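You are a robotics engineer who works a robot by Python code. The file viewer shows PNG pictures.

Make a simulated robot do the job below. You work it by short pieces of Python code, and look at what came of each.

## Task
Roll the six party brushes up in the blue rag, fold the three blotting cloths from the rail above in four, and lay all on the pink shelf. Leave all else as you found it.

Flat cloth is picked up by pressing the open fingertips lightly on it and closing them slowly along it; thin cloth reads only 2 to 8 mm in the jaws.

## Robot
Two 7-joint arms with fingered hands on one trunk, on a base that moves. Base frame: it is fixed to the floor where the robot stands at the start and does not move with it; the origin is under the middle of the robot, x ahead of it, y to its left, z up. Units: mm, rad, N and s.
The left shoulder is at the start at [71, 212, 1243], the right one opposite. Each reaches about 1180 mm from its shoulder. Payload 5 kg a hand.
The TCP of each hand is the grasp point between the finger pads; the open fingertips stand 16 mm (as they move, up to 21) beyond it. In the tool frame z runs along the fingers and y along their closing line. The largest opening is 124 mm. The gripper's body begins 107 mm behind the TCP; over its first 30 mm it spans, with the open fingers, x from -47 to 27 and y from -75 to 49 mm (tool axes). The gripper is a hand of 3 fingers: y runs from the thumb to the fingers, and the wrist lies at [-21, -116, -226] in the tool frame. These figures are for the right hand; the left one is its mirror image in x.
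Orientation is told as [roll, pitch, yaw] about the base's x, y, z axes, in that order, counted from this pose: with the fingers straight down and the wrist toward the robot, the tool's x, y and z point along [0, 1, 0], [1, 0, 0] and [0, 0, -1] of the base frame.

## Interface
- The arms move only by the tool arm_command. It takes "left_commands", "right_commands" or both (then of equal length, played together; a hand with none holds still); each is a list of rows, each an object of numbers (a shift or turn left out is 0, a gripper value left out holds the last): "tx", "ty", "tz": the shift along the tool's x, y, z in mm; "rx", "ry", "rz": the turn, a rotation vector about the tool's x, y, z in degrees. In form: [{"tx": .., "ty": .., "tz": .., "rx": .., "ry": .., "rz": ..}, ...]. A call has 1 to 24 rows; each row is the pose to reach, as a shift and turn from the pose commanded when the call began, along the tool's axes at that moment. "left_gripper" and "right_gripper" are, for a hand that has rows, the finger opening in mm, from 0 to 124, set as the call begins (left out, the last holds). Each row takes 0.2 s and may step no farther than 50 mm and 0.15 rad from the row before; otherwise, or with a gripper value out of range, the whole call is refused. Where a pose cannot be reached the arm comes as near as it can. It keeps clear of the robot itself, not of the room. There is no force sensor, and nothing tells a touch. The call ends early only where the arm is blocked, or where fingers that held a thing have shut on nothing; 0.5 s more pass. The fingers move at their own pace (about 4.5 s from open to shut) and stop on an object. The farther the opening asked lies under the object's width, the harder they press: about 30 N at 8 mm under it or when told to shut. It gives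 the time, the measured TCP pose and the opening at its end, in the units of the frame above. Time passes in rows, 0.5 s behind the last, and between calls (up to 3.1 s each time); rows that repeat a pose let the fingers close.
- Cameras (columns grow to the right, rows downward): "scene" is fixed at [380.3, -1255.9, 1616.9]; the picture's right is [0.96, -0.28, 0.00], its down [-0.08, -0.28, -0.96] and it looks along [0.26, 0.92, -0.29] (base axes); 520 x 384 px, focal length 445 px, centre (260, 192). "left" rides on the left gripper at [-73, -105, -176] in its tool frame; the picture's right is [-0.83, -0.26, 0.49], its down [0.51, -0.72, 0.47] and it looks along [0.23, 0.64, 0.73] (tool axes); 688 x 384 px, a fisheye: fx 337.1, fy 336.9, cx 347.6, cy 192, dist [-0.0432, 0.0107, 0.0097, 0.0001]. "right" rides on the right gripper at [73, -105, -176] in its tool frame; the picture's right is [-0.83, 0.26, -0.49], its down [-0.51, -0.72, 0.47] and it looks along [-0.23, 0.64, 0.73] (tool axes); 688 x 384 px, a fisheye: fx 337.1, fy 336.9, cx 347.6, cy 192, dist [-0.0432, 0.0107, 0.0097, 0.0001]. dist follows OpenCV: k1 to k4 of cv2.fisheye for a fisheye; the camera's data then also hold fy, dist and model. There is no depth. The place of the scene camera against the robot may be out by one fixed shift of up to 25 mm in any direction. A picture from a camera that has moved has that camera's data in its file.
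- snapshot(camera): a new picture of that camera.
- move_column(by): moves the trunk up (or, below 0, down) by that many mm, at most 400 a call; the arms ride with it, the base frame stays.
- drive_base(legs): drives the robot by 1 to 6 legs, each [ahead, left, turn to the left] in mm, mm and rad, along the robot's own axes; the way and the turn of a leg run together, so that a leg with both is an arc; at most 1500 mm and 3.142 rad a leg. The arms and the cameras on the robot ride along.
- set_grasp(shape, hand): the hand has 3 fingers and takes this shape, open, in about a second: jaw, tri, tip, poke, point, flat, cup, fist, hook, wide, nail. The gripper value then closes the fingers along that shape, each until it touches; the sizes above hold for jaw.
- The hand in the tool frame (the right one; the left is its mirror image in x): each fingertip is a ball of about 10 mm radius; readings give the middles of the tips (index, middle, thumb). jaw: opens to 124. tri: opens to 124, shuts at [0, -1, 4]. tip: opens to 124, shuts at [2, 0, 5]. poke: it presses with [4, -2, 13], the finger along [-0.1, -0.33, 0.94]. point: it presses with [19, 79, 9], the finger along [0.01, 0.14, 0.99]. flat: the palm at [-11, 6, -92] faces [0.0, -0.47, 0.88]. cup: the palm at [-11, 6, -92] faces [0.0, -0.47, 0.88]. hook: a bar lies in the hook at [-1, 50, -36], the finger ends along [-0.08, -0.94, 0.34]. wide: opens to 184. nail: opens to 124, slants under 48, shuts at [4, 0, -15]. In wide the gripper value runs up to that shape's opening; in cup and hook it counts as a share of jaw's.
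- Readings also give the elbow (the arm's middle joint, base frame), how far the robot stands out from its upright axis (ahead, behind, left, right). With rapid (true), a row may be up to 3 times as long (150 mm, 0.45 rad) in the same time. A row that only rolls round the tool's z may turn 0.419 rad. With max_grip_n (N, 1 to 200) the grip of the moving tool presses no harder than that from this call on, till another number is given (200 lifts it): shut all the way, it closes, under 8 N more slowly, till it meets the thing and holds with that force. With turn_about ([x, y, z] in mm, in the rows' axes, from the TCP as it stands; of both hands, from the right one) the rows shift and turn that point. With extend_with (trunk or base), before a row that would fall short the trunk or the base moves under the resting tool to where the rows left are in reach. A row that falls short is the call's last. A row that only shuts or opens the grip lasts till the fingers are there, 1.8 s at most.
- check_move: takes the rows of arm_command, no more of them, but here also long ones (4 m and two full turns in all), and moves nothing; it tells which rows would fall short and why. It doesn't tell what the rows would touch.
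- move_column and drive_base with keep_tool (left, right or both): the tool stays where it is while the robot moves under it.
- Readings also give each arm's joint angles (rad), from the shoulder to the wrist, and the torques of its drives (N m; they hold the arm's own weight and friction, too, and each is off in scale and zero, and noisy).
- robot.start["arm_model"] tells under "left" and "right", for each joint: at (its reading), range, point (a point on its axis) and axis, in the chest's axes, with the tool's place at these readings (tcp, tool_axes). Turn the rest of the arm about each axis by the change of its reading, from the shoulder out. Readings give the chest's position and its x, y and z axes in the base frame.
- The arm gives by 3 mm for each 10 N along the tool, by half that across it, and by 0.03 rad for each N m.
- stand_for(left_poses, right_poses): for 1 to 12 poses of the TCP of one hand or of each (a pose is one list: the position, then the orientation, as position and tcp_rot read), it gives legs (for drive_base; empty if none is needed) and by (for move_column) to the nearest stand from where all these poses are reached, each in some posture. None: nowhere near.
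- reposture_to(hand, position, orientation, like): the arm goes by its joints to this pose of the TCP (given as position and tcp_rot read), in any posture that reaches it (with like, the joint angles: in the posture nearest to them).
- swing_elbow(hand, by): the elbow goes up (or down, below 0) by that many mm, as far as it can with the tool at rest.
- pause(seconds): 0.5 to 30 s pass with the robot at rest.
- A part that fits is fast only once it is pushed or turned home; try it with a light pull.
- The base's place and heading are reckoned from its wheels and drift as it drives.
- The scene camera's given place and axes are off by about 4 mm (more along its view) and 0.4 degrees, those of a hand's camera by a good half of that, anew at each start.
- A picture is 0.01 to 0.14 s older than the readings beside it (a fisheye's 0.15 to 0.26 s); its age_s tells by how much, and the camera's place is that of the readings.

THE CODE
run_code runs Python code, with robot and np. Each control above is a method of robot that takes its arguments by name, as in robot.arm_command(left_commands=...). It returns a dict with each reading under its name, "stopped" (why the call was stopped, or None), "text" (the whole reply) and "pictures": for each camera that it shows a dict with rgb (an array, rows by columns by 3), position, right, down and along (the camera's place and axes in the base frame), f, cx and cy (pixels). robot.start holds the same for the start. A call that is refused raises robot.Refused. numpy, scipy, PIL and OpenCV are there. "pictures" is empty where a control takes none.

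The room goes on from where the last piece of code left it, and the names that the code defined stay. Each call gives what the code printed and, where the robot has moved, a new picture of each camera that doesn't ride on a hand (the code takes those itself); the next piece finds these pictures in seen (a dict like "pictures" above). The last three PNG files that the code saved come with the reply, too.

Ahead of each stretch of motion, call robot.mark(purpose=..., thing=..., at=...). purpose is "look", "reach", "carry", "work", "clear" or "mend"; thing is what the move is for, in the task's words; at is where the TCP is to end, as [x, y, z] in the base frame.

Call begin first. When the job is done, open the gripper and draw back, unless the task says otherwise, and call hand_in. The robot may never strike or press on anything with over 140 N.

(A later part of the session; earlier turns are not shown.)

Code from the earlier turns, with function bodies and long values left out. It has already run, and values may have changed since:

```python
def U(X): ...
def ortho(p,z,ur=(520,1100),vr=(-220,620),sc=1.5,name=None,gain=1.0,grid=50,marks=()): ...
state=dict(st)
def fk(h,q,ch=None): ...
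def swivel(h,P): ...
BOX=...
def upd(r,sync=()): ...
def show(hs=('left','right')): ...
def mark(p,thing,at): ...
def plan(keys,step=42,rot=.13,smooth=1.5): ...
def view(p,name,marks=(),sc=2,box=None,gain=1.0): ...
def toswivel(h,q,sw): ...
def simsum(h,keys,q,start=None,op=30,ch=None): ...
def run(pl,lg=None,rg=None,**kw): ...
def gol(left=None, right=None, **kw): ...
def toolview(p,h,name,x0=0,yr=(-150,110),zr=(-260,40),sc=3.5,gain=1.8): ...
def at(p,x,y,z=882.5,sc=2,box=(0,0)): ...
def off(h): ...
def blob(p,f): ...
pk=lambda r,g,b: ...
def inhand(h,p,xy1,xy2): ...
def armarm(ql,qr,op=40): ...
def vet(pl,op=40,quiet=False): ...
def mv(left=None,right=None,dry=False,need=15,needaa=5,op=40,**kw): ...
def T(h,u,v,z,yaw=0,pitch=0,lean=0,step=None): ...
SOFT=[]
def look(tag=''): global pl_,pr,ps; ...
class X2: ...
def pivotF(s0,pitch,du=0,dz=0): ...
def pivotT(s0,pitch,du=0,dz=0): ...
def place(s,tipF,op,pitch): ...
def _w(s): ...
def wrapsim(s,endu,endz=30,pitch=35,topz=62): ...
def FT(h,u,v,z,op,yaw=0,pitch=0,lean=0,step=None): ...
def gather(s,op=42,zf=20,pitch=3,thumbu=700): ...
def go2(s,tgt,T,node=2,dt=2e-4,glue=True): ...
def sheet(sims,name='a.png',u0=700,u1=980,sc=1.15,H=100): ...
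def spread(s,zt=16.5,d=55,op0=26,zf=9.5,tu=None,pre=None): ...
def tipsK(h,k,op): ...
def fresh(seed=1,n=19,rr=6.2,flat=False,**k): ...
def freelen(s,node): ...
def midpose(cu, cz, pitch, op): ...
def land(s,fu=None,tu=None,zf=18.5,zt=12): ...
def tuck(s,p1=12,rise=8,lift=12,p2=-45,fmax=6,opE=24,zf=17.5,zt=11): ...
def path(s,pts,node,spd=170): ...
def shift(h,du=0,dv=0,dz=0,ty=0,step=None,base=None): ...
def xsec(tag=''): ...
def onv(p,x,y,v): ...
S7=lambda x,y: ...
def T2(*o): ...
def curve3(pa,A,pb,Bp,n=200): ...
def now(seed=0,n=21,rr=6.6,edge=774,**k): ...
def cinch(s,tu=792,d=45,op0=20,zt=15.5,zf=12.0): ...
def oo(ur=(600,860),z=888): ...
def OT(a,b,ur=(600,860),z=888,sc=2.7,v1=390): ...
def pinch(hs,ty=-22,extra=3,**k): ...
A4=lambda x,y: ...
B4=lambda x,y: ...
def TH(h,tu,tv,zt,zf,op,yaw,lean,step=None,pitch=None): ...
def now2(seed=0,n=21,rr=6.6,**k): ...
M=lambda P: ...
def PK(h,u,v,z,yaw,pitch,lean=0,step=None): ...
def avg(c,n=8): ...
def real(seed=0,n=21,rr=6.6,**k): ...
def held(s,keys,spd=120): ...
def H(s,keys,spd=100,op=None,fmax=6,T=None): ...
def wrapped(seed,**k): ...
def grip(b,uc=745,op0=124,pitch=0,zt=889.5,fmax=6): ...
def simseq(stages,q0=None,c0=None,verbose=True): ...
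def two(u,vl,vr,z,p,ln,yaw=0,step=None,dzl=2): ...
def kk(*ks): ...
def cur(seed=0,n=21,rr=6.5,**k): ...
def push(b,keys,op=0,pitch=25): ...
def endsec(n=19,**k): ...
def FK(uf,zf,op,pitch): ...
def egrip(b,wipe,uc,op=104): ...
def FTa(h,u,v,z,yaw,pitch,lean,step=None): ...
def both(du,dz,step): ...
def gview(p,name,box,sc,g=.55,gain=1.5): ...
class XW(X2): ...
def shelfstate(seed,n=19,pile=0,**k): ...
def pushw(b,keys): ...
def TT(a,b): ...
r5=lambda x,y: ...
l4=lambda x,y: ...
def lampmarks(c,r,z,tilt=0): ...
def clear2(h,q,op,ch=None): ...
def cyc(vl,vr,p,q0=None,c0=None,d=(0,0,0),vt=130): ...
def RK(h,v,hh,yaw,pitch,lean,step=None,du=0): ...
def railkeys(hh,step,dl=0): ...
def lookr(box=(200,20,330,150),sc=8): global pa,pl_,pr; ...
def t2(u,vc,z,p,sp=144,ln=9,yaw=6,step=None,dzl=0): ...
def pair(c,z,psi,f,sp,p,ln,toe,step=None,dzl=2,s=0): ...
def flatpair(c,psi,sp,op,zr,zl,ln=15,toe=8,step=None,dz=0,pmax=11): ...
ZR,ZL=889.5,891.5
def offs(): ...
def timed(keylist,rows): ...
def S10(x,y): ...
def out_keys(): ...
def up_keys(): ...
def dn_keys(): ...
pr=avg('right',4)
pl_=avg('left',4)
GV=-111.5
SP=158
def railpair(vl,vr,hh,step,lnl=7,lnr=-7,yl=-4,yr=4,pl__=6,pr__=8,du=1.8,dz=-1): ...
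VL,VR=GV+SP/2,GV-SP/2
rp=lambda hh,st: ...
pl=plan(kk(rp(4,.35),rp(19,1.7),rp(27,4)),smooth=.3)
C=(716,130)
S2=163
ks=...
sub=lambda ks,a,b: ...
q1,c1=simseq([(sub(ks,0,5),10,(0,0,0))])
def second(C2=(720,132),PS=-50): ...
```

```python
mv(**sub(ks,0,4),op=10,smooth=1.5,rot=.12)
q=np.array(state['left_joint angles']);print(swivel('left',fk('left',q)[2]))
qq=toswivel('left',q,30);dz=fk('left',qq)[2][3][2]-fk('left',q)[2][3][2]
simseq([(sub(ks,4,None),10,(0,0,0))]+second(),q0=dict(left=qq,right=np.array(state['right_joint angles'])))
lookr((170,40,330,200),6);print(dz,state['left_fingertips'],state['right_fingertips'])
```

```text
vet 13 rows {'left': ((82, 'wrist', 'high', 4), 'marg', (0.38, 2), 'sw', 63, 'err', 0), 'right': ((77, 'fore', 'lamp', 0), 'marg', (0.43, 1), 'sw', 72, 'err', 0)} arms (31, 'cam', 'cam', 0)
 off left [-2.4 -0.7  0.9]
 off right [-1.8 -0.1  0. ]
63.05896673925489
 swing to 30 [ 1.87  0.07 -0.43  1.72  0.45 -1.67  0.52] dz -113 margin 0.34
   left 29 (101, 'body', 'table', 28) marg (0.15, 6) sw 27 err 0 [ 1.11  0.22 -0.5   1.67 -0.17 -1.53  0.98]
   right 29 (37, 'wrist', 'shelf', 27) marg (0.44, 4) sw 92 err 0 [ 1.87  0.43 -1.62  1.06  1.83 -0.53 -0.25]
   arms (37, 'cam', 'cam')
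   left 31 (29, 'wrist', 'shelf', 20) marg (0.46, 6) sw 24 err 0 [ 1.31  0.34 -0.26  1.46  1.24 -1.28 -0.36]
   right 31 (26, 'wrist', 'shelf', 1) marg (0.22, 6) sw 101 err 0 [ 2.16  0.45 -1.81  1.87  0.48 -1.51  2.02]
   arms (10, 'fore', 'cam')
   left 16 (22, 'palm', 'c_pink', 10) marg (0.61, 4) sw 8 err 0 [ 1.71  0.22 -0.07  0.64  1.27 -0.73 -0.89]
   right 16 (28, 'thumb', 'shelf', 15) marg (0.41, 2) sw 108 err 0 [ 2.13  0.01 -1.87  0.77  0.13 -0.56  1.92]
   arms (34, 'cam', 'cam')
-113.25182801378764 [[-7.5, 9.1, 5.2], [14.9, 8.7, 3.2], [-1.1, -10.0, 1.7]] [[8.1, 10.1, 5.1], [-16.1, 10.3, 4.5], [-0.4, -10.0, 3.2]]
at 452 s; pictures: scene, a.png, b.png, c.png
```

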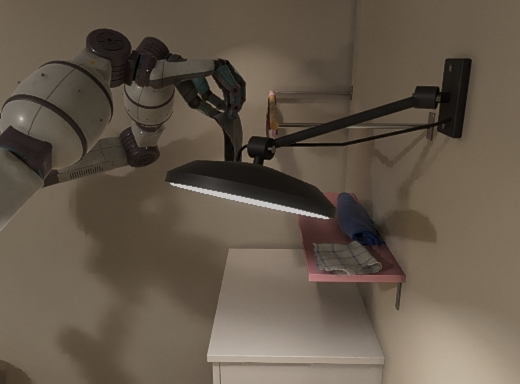

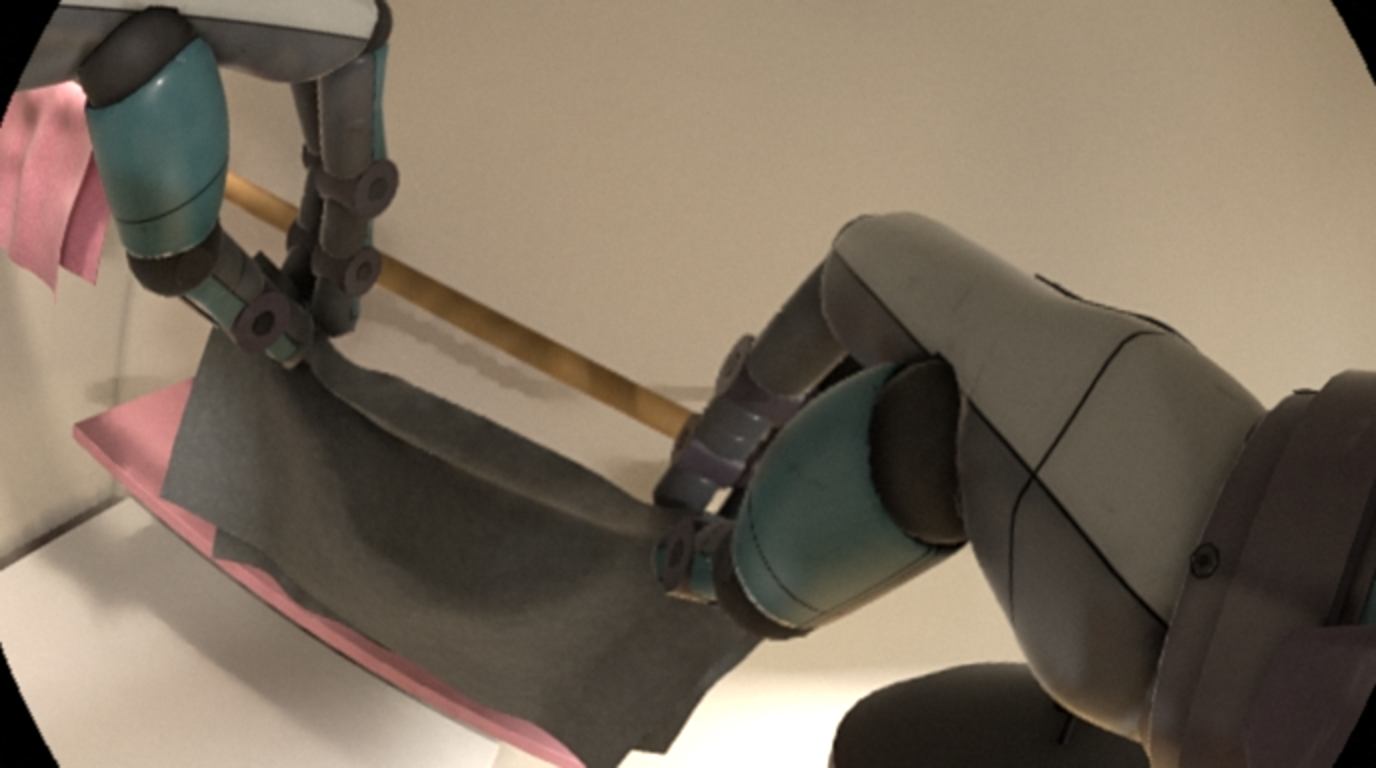

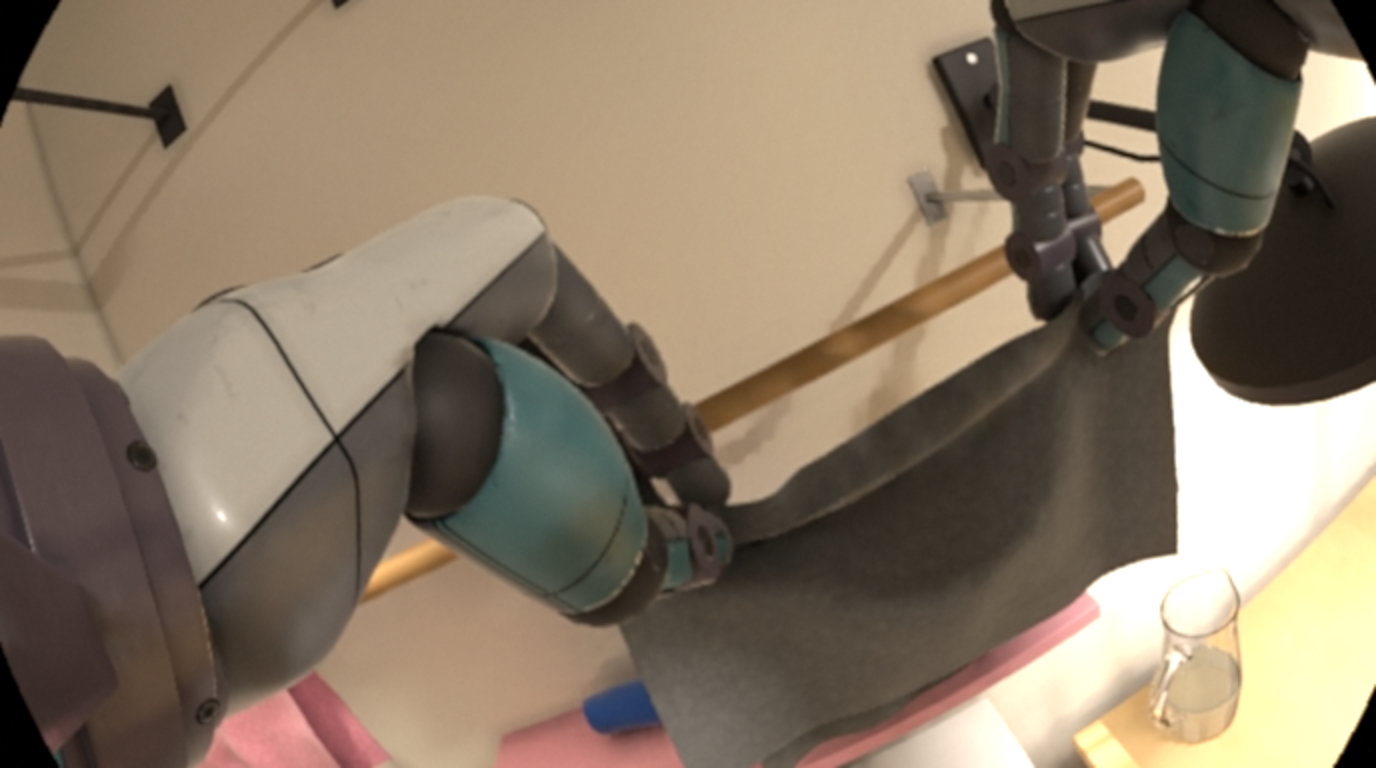

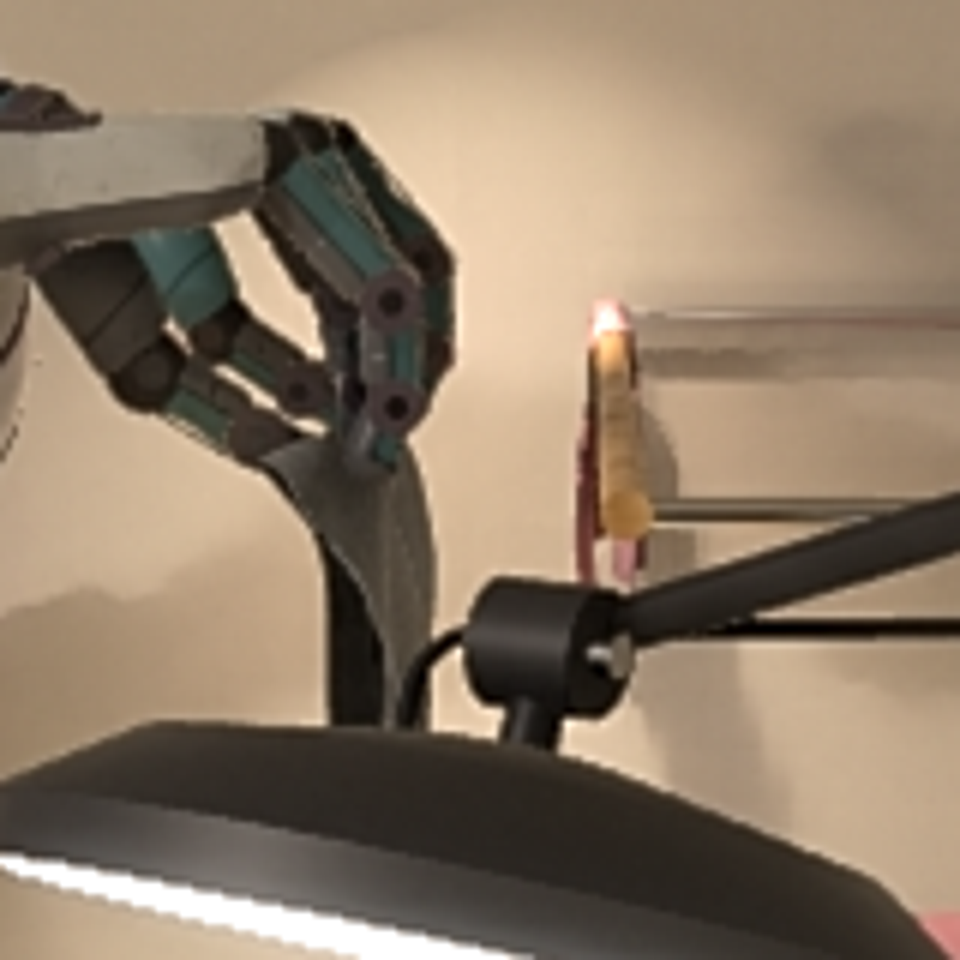

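```python
mark('carry','blotting cloth (grey)',(755,169,900))
r=upd(robot.swing_elbow(hand='left',by=-110));print(r['stopped']);show();print(offs())
mv(**sub(ks,4,None),op=10,smooth=1.6,rot=.12)
look();show();print(state['left_fingertips'],state['right_fingertips'])
```

```text
None
left tcp [ 647.7   24.8 1481.1] ypl [-5.1 35.1  8. ] w 3.7 q [ 1.88  0.1  -0.46  1.72  0.48 -1.65  0.54] sw 32 elb [ 348.  283. 1201.] (97, 'knuckle', 'rail')
right tcp [ 648.  -137.3 1480.8] ypl [ 4.8 34.8 -8.2] w 3.2 q [ 2.35  0.94 -1.16  1.9   0.97 -1.35  1.02] sw 73 elb [ 300. -556. 1354.] (96, 'knuckle', 'rail')
t 453.7 stopped None base [-155.2, 0.6, -0.132] chest [-106.1, -6.8, 1253.2] [-438.0, 126.0]
[array([-2.3, -0.2,  1.1]), array([-2. ,  0.7,  0.8])]
 vet 26 rows {'left': ((101, 'body', 'table', 25), 'marg', (0.14, 6), 'sw', 30, 'err', 0), 'right': ((37, 'wrist', 'shelf', 24), 'marg', (0.44, 4), 'sw', 92, 'err', 0)} arms (37, 'cam', 'cam', 22)
 off left [-0.9 -0.4  1.5]
 off right [-1.7 -0.2  1.4]
left tcp [696.4 226.1 902.5] ypl [40.1 14.2  8.1] w 3.7 q [ 1.14  0.27 -0.57  1.67 -0.13 -1.54  1.04] sw 32 elb [174. 334. 898.] (61, 'thumb', 'table')
right tcp [810.8 111.  900.4] ypl [50.  14.3 -7.9] w 3.2 q [ 1.86  0.44 -1.61  1.07  1.82 -0.53 -0.25] sw 91 elb [ 417. -339. 1165.] (38, 'wrist', 'shelf')
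t 460.6 stopped None base [-155.2, 0.5, -0.132] chest [-106.0, -7.0, 1253.1] [-438.0, 126.0]
[[-7.5, 9.1, 5.2], [14.9, 8.7, 3.2], [-0.2, -10.4, 2.5]] [[8.1, 10.1, 5.1], [-16.1, 10.3, 4.5], [-0.4, -10.0, 3.2]]
at 461 s; pictures: scene, a.png, b.png, c.png
```

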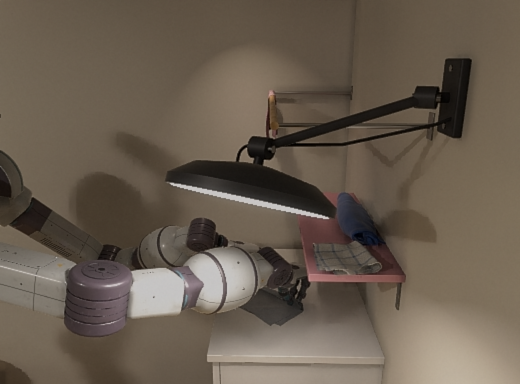

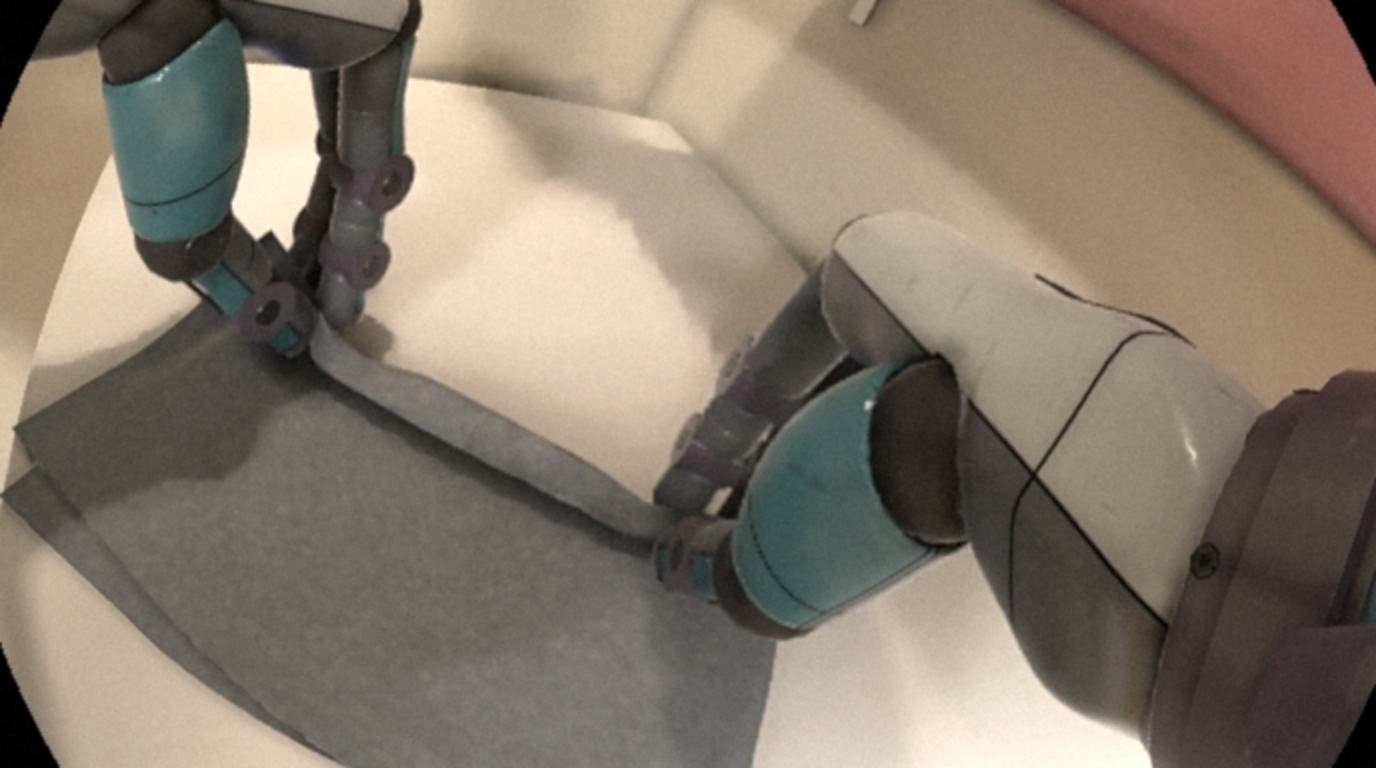

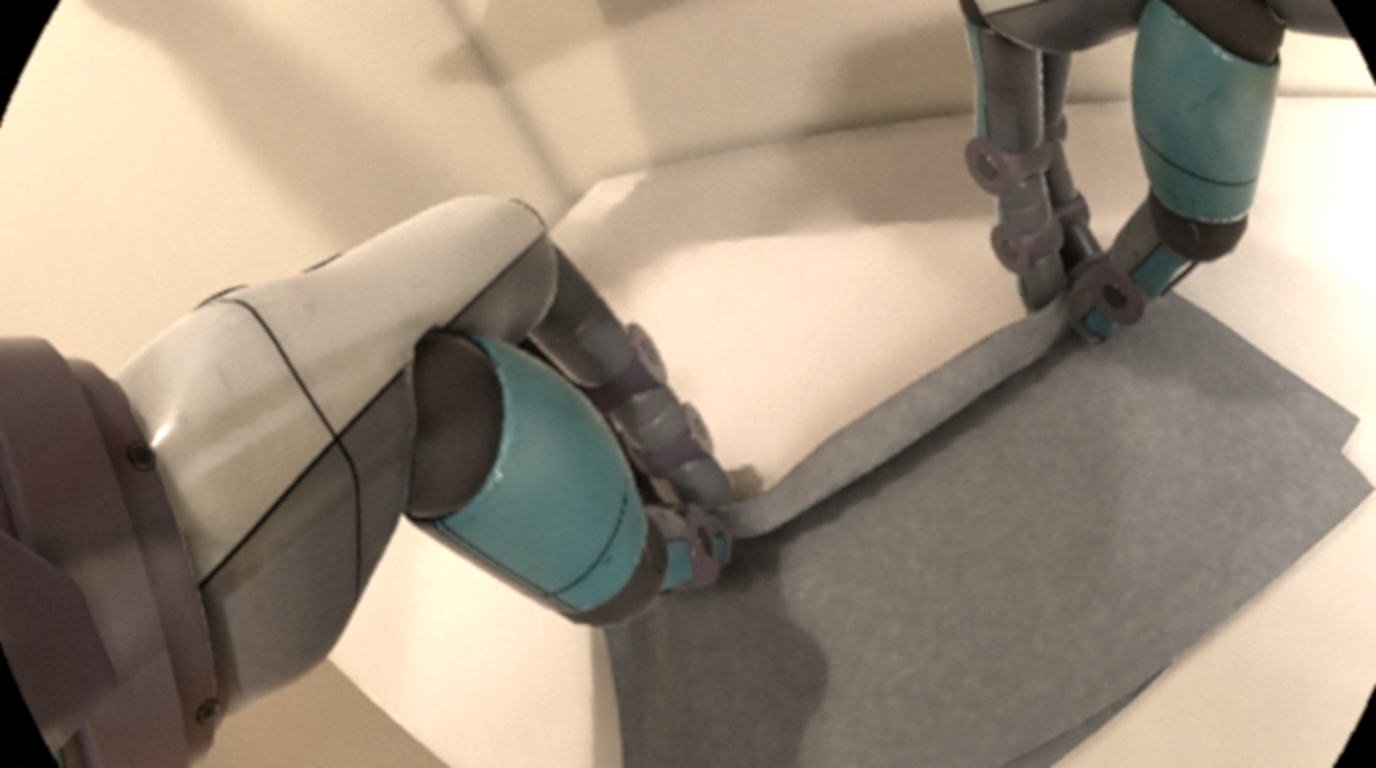

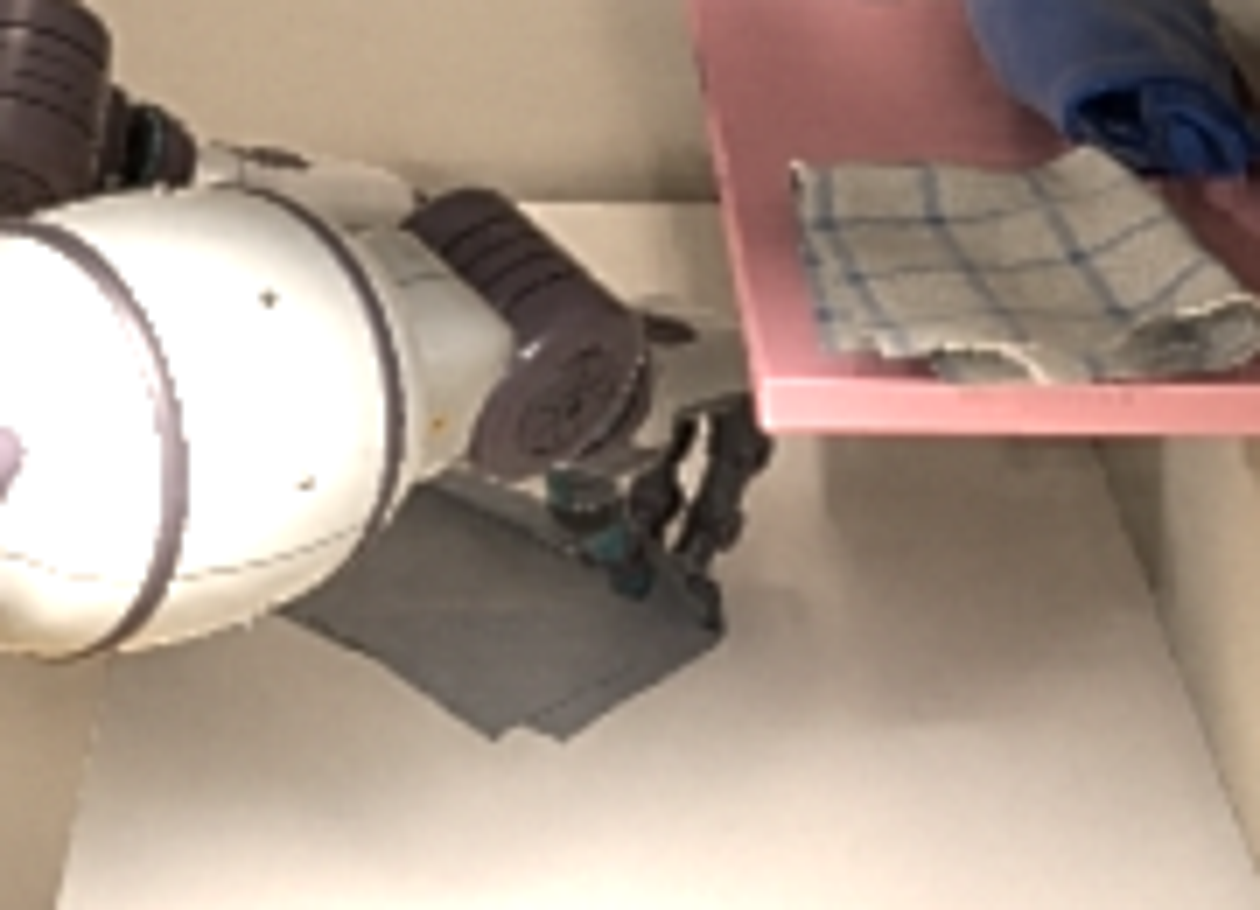

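```python
k2=kk(pair(C,906,45,60,S2,14,8,5,step=2.4),pair(C,932,45,63,S2,16,8,5,step=12),pair(C,960,25,10,135,13,12,9,step=22),pair(C,955,-10,0,105,9,15,11),pair((718,131),945,-47,0,88,5,16,10))
mark('reach','blotting cloth (grey): its middle line',(718,131,945))
mv(**k2,op=54,smooth=1,rot=.14,lg=56,rg=56,need=12)
look();show()
ortho(pr,880,ur=(570,880),vr=(-30,290),sc=3,name='a.png',gain=1.6,grid=25);ortho(pl_,881,ur=(570,880),vr=(-30,290),sc=3,name='b.png',gain=1.5,grid=25);ortho(avg('scene',10),880,ur=(570,880),vr=(-30,290),sc=3,name='c.png',gain=2,grid=25)
```

```text
vet 21 rows {'left': ((33, 'wrist', 'shelf', 20), 'marg', (0.46, 6), 'sw', 34, 'err', 0), 'right': ((23, 'wrist', 'shelf', 5), 'marg', (0.4, 6), 'sw', 92, 'err', 0)} arms (29, 'fore', 'cam', 20)
 off right [-1.6  0.4  1.7]
left tcp [749.3 160.3 947.9] ypl [-57.1   5.1  16. ] w 55.5 q [ 1.62  0.2  -0.56  0.77  1.34 -1.52 -0.79] sw 34 elb [ 308.  323. 1078.] (34, 'wrist', 'shelf')
right tcp [684.2 101.4 946.7] ypl [-37.2   5.1 -16.1] w 54.7 q [ 1.98  0.38 -1.7   1.63  0.74 -1.59  2.21] sw 94 elb [ 428. -311. 1213.] (109, 'thumb', 'table')
t 465.3 stopped None base [-155.2, 0.5, -0.132] chest [-105.8, -6.8, 1252.9] [-438.0, 126.0]
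at 465 s; pictures: scene, a.png, b.png, c.png
```

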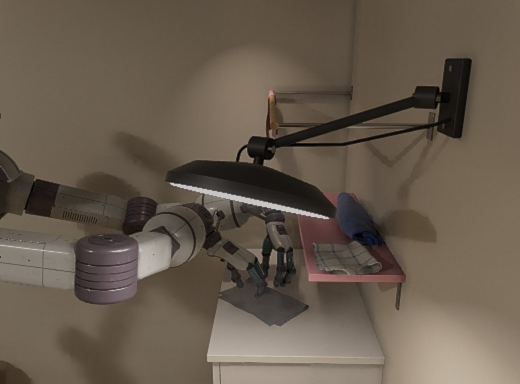

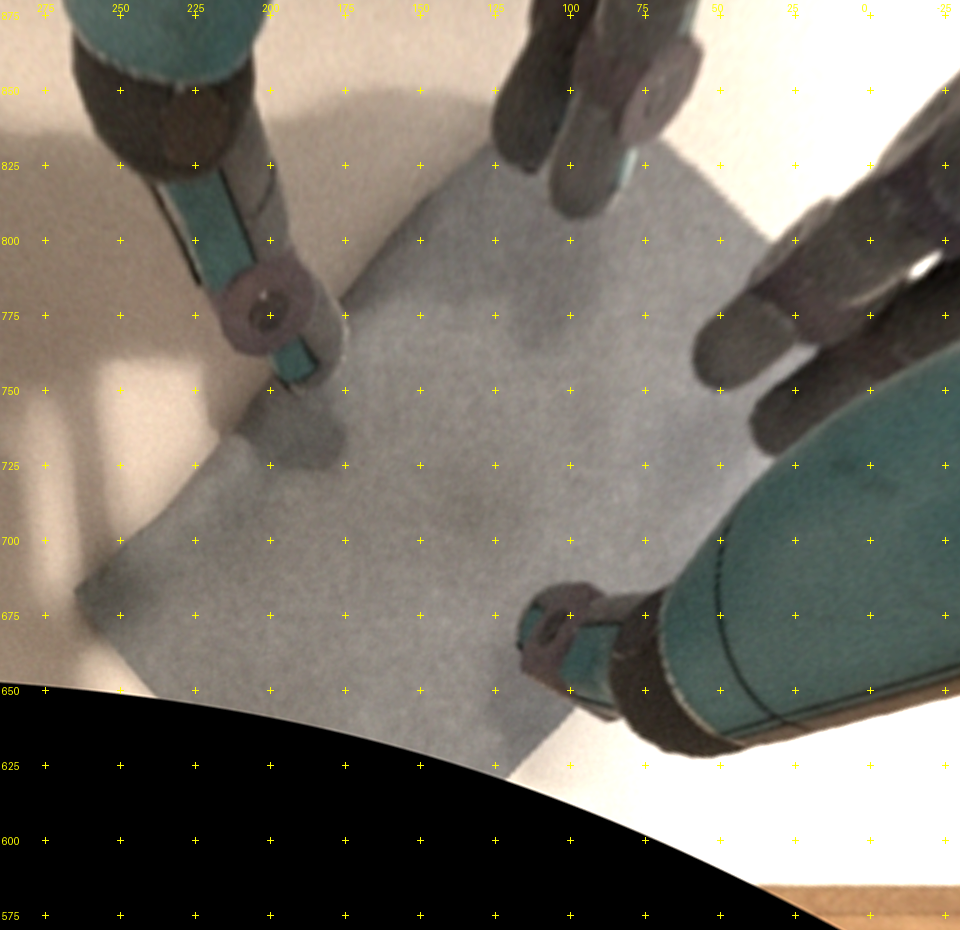

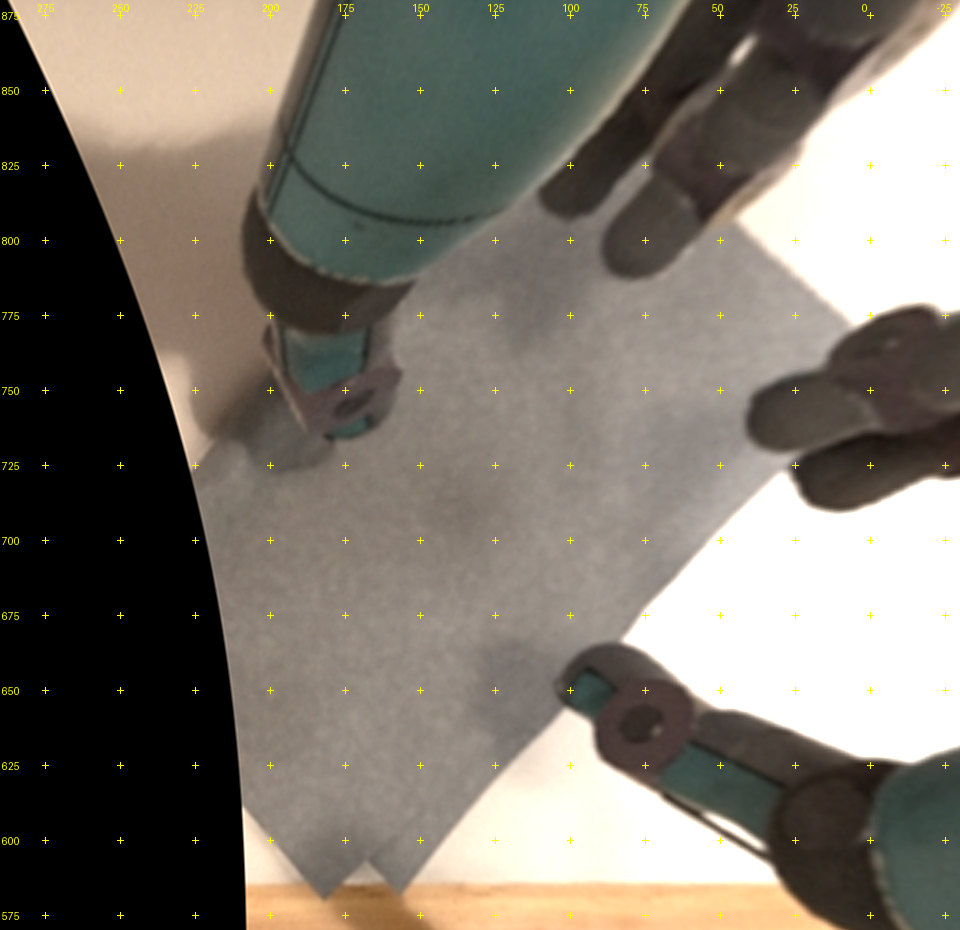

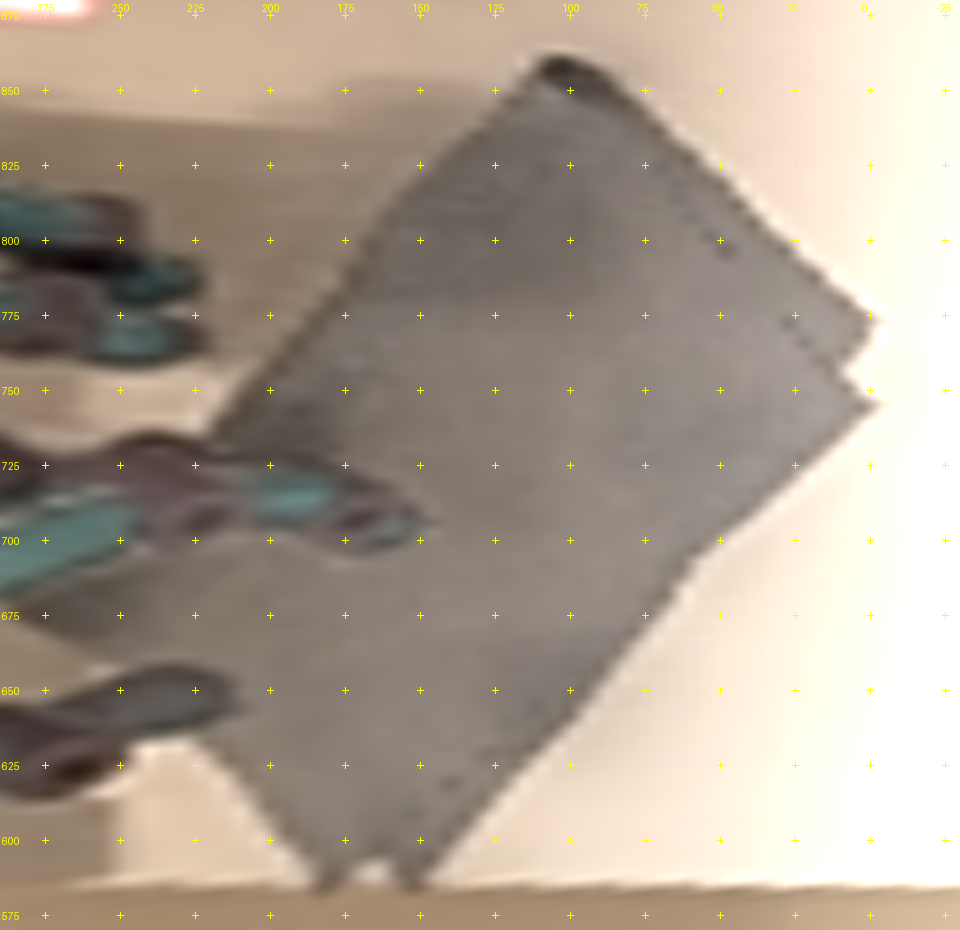

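```python
import inspect
show()
print(BOX)
```

```text
left tcp [749.3 160.3 947.9] ypl [-57.1   5.1  16. ] w 55.5 q [ 1.62  0.2  -0.56  0.77  1.34 -1.52 -0.79] sw 34 elb [ 308.  323. 1078.] (34, 'wrist', 'shelf')
right tcp [684.2 101.4 946.7] ypl [-37.2   5.1 -16.1] w 54.7 q [ 1.98  0.38 -1.7   1.63  0.74 -1.59  2.21] sw 94 elb [ 428. -311. 1213.] (109, 'thumb', 'table')
t 465.3 stopped None base [-155.2, 0.5, -0.132] chest [-105.8, -6.8, 1252.9] [-438.0, 126.0]
{'back': ([1037, -2000, 0], [1200, 2000, 2500]), 'leftwall': ([-2000, 586, 0], [2000, 800, 2500]), 'table': ([560, -127, 0], [1037, 533, 877.0]), 'shelf': ([827, -204, 1124], [1037, 414, 1145]), 'rail': ([738, -266, 1467], [758, 586, 1488]), 'brR': ([747, -258, 1470], [1037, -246, 1484]), 'brL': ([747, 564, 1470], [1037, 576, 1484]), 'lamp2': ([680, -430, 1420], [1037, -330, 1560]), 'desk': ([200, -1400, 0], [1000, -205, 745]), 'carafe': ([820, -440, 740], [960, -280, 990]), 'c_pink': ([725, 305, 1335], [772, 556, 1490]), 'pk1': ([848, -205, 1144], [978, -55, 1172]), 'roll': ([942, -55, 1144], [1036, 272, 1192]), 'high': ([600, 100, 1890], [1037, 420, 1980])}
at 465 s; pictures: none, as the robot has not moved
```

```python
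pr=avg('right',3);pl_=avg('left',3);pa=avg('scene',5)
view(pr,'a.png',gain=1.25);view(pl_,'b.png',gain=1.25)
ortho(pr,880,ur=(540,900),vr=(-60,320),sc=2.2,name='c.png',gain=1.3);
print(ZR,ZL)
```

```text
889.5 891.5
at 465 s; pictures: a.png, b.png, c.png
```

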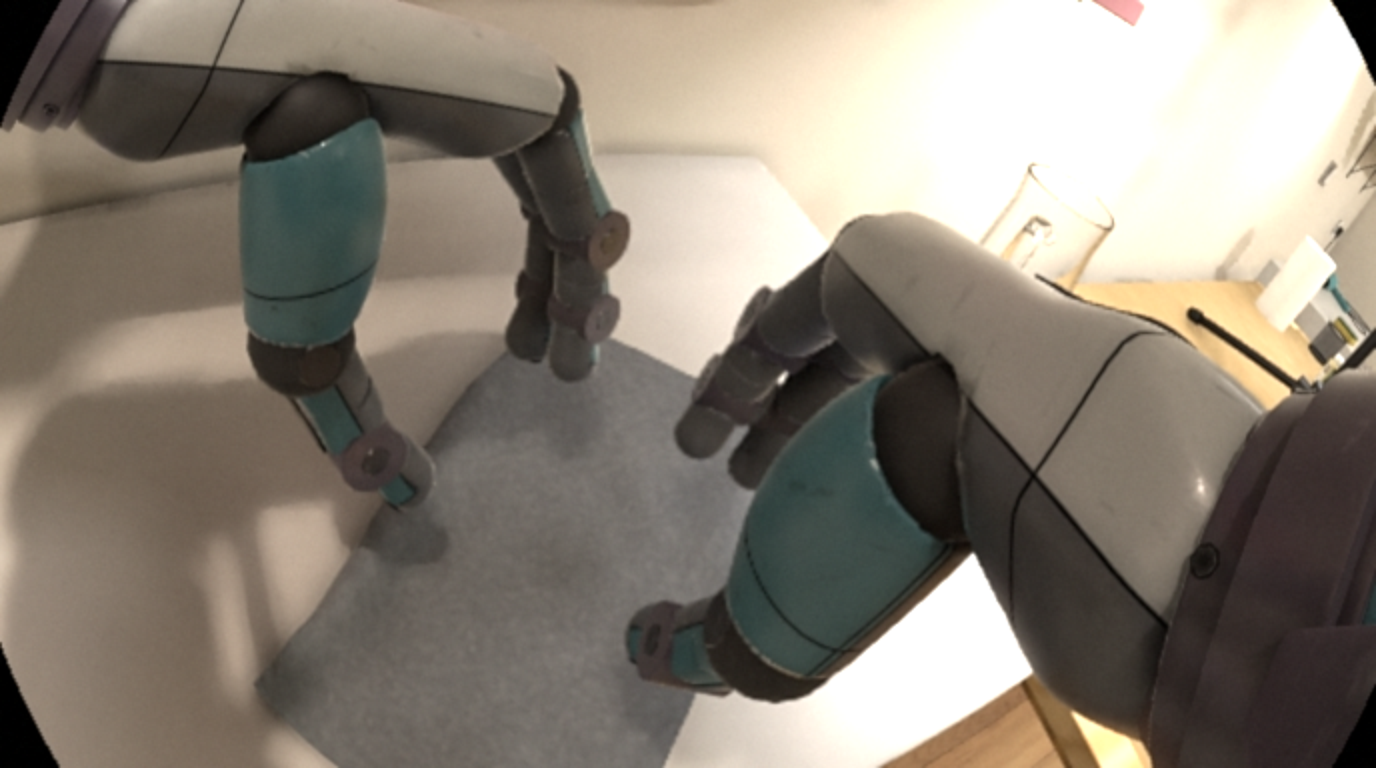

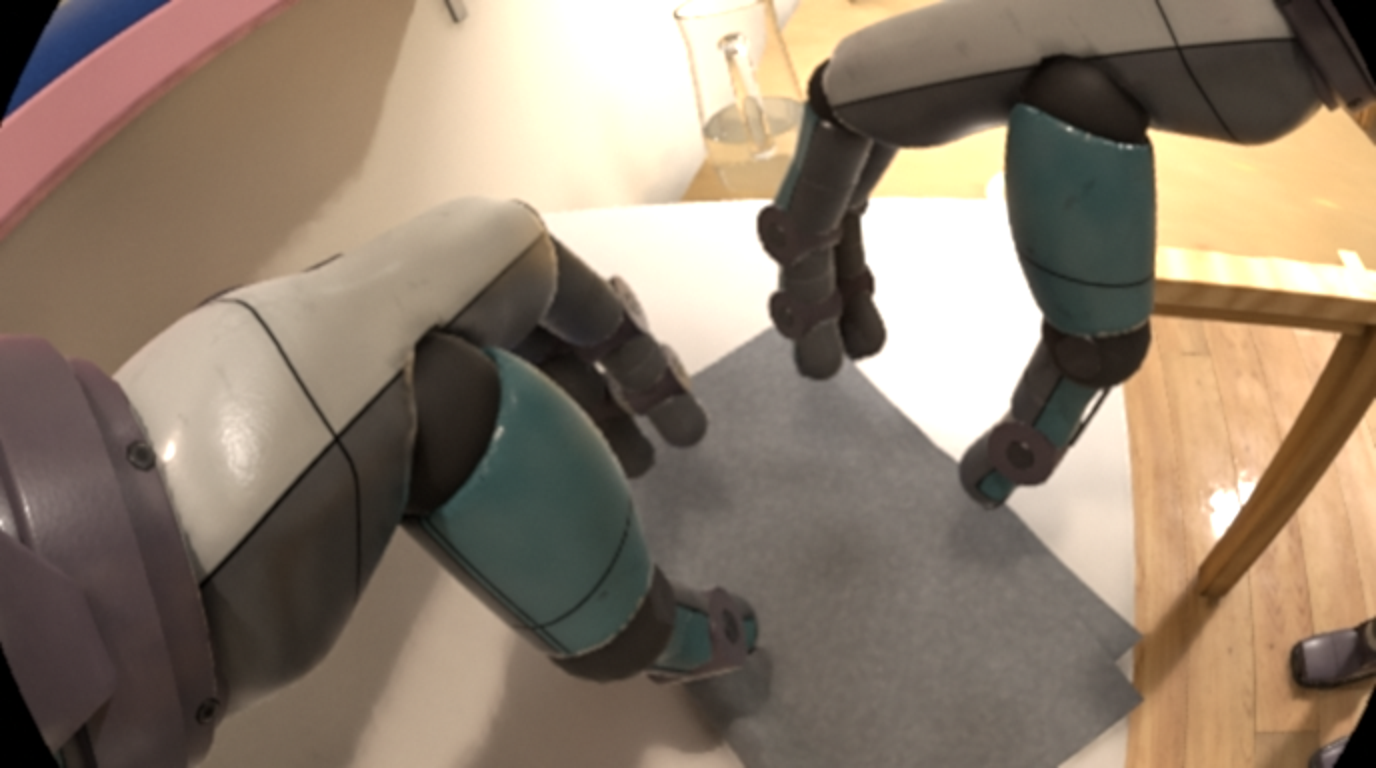

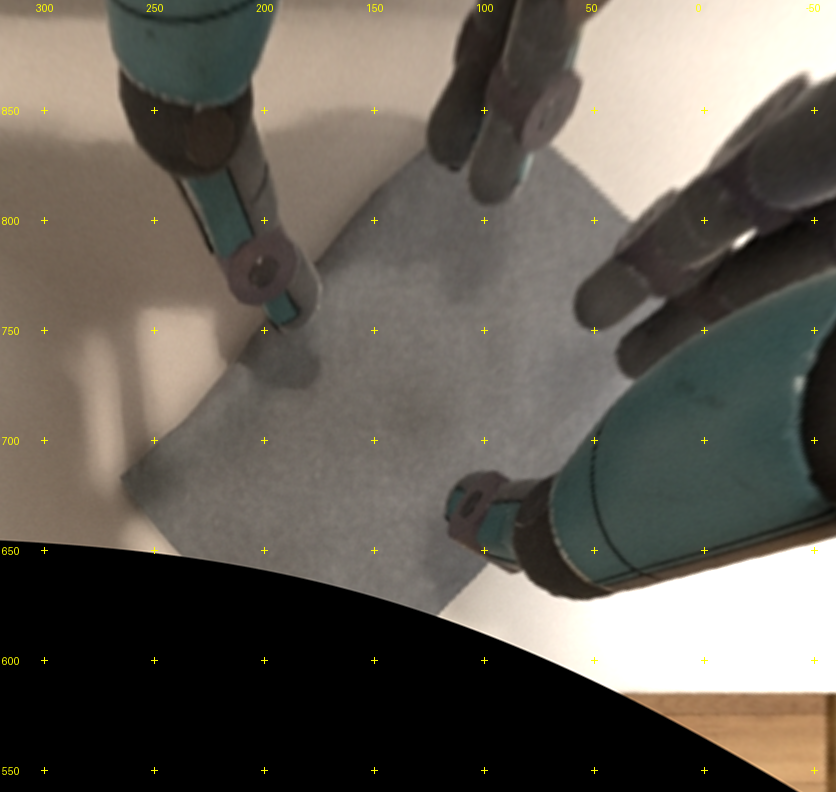

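```python
C2=(716,128);PS=-46
k=flatpair(C2,PS,82,54,ZR,ZL,toe=8)
mk=[]
for h,kq in zip(('left','right'),k):
    s=-1 if h=='left' else 1
    for nm,t in (('ix',[s*9,27+9.7,4.5]),('mid',[-s*16,27+9.7,4.7]),('th',[0,-27-10.3,3.2])):
        X=U(kq[0]+kq[1]@np.array(t));print(h,nm,X.round(1));mk.append(X)
ortho(pl_,880,ur=(540,900),vr=(-60,320),sc=2.2,name='a.png',gain=1.3,marks=mk);
ortho(pr,880,ur=(540,900),vr=(-60,320),sc=2.2,name='b.png',gain=1.3,marks=mk);
pl,Q=mv(**kk(flatpair(C2,PS,82,54,ZR,ZL,toe=8,dz=14),flatpair(C2,PS,82,54,ZR,ZL,toe=8,dz=-2.5,step=6)),dry=True,op=54)
```

```text
left ix [759.1 121.  898.1]
left mid [778.9 134.7 891.5]
left th [723.1 185.9 891.5]
right ix [721.5  84.7 896.1]
right mid [707.1  65.4 889.5]
right th [657.9 122.9 889.5]
 vet 6 rows {'left': ((38, 'wrist', 'shelf', 0), 'marg', (0.51, 6), 'sw', 35, 'err', 0), 'right': ((91, 'palm', 'table', 5), 'marg', (0.43, 6), 'sw', 94, 'err', 0)} arms (10, 'cam', 'cam', 2)
 check: every row is in reach
left fingertips at the last pose, as now bent (base frame): [[761.0, -110.0, 896.0], [782.0, -102.0, 890.0], [743.0, -34.0, 889.0]]
right fingertips at the last pose, as now bent (base frame): [[713.0, -132.0, 895.0], [694.0, -147.0, 888.0], [662.0, -75.0, 888.0]]
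at 465 s; pictures: scene, a.png, b.png
```

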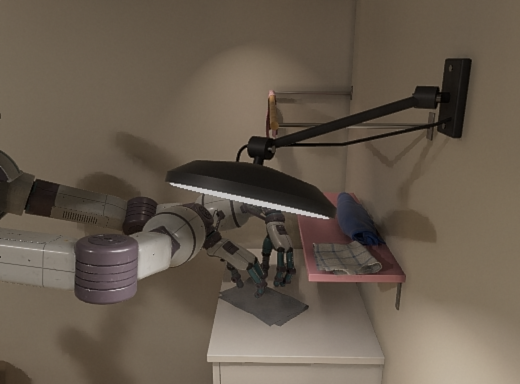

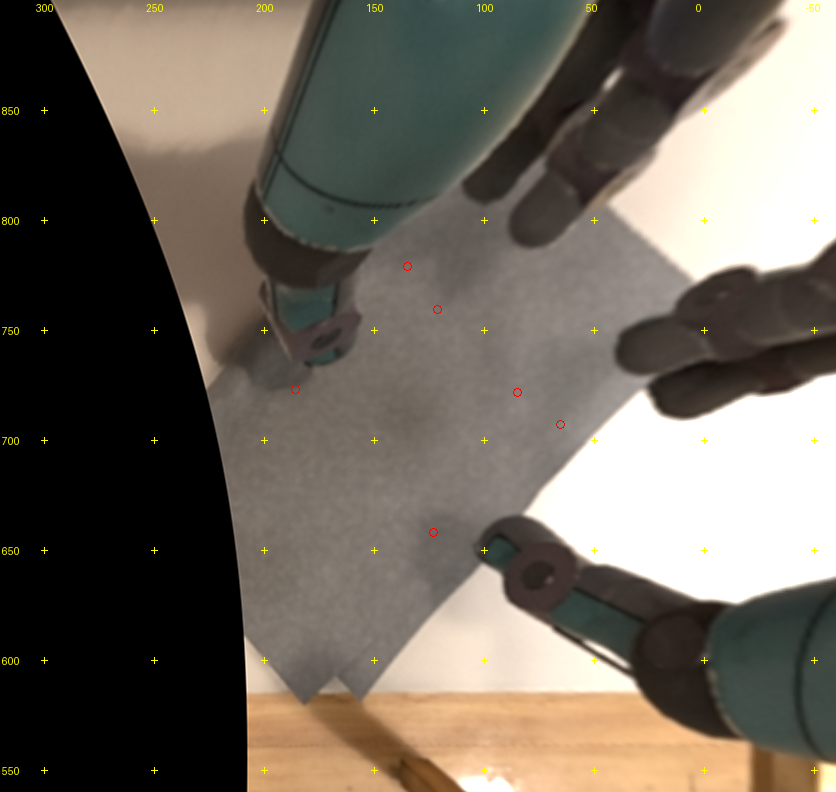

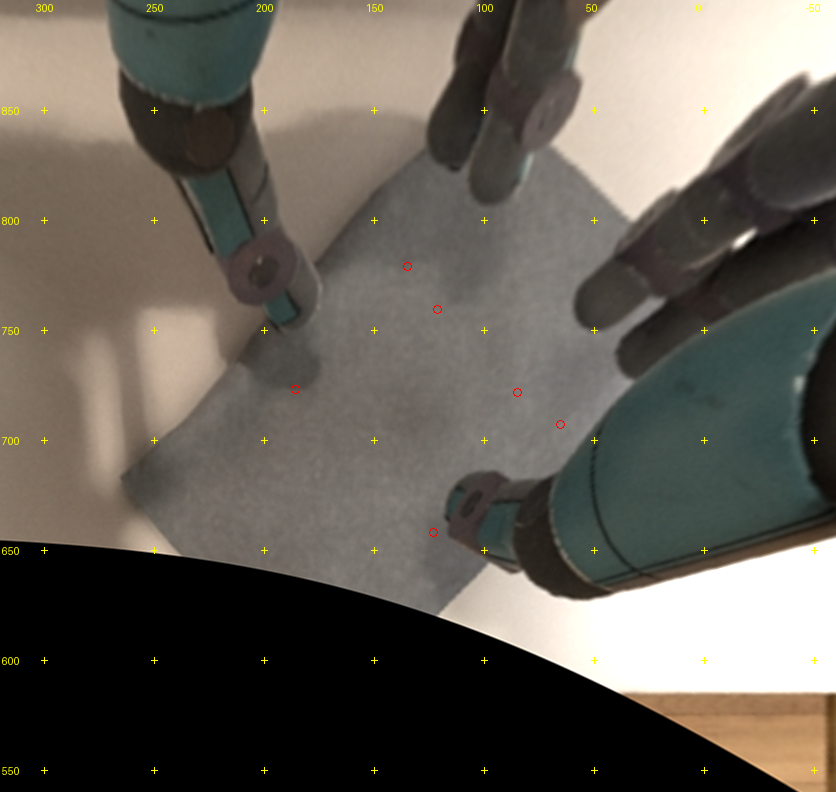

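```python
C2=(717,129.5);PS=-46
mark('reach','grey blotting cloth',(717,129,893))
r=mv(**kk(flatpair(C2,PS,83,54,ZR,ZL,toe=8.5,dz=14),flatpair(C2,PS,83,54,ZR,ZL,toe=8.5,dz=-2.5,step=6)),op=54)
print(offs());lookr((200,220,380,350),7)
```

```text
vet 6 rows {'left': ((37, 'wrist', 'shelf', 0), 'marg', (0.51, 6), 'sw', 35, 'err', 0), 'right': ((91, 'palm', 'table', 5), 'marg', (0.43, 6), 'sw', 94, 'err', 0)} arms (13, 'cam', 'cam', 2)
 off left [-1.8 -0.7  3.2]
 off right [-1.7 -0.1  4.2]
[array([-1.8, -0.7,  3.2]), array([-1.7, -0.1,  4.2])]
at 467 s; pictures: scene, a.png, b.png, c.png
```

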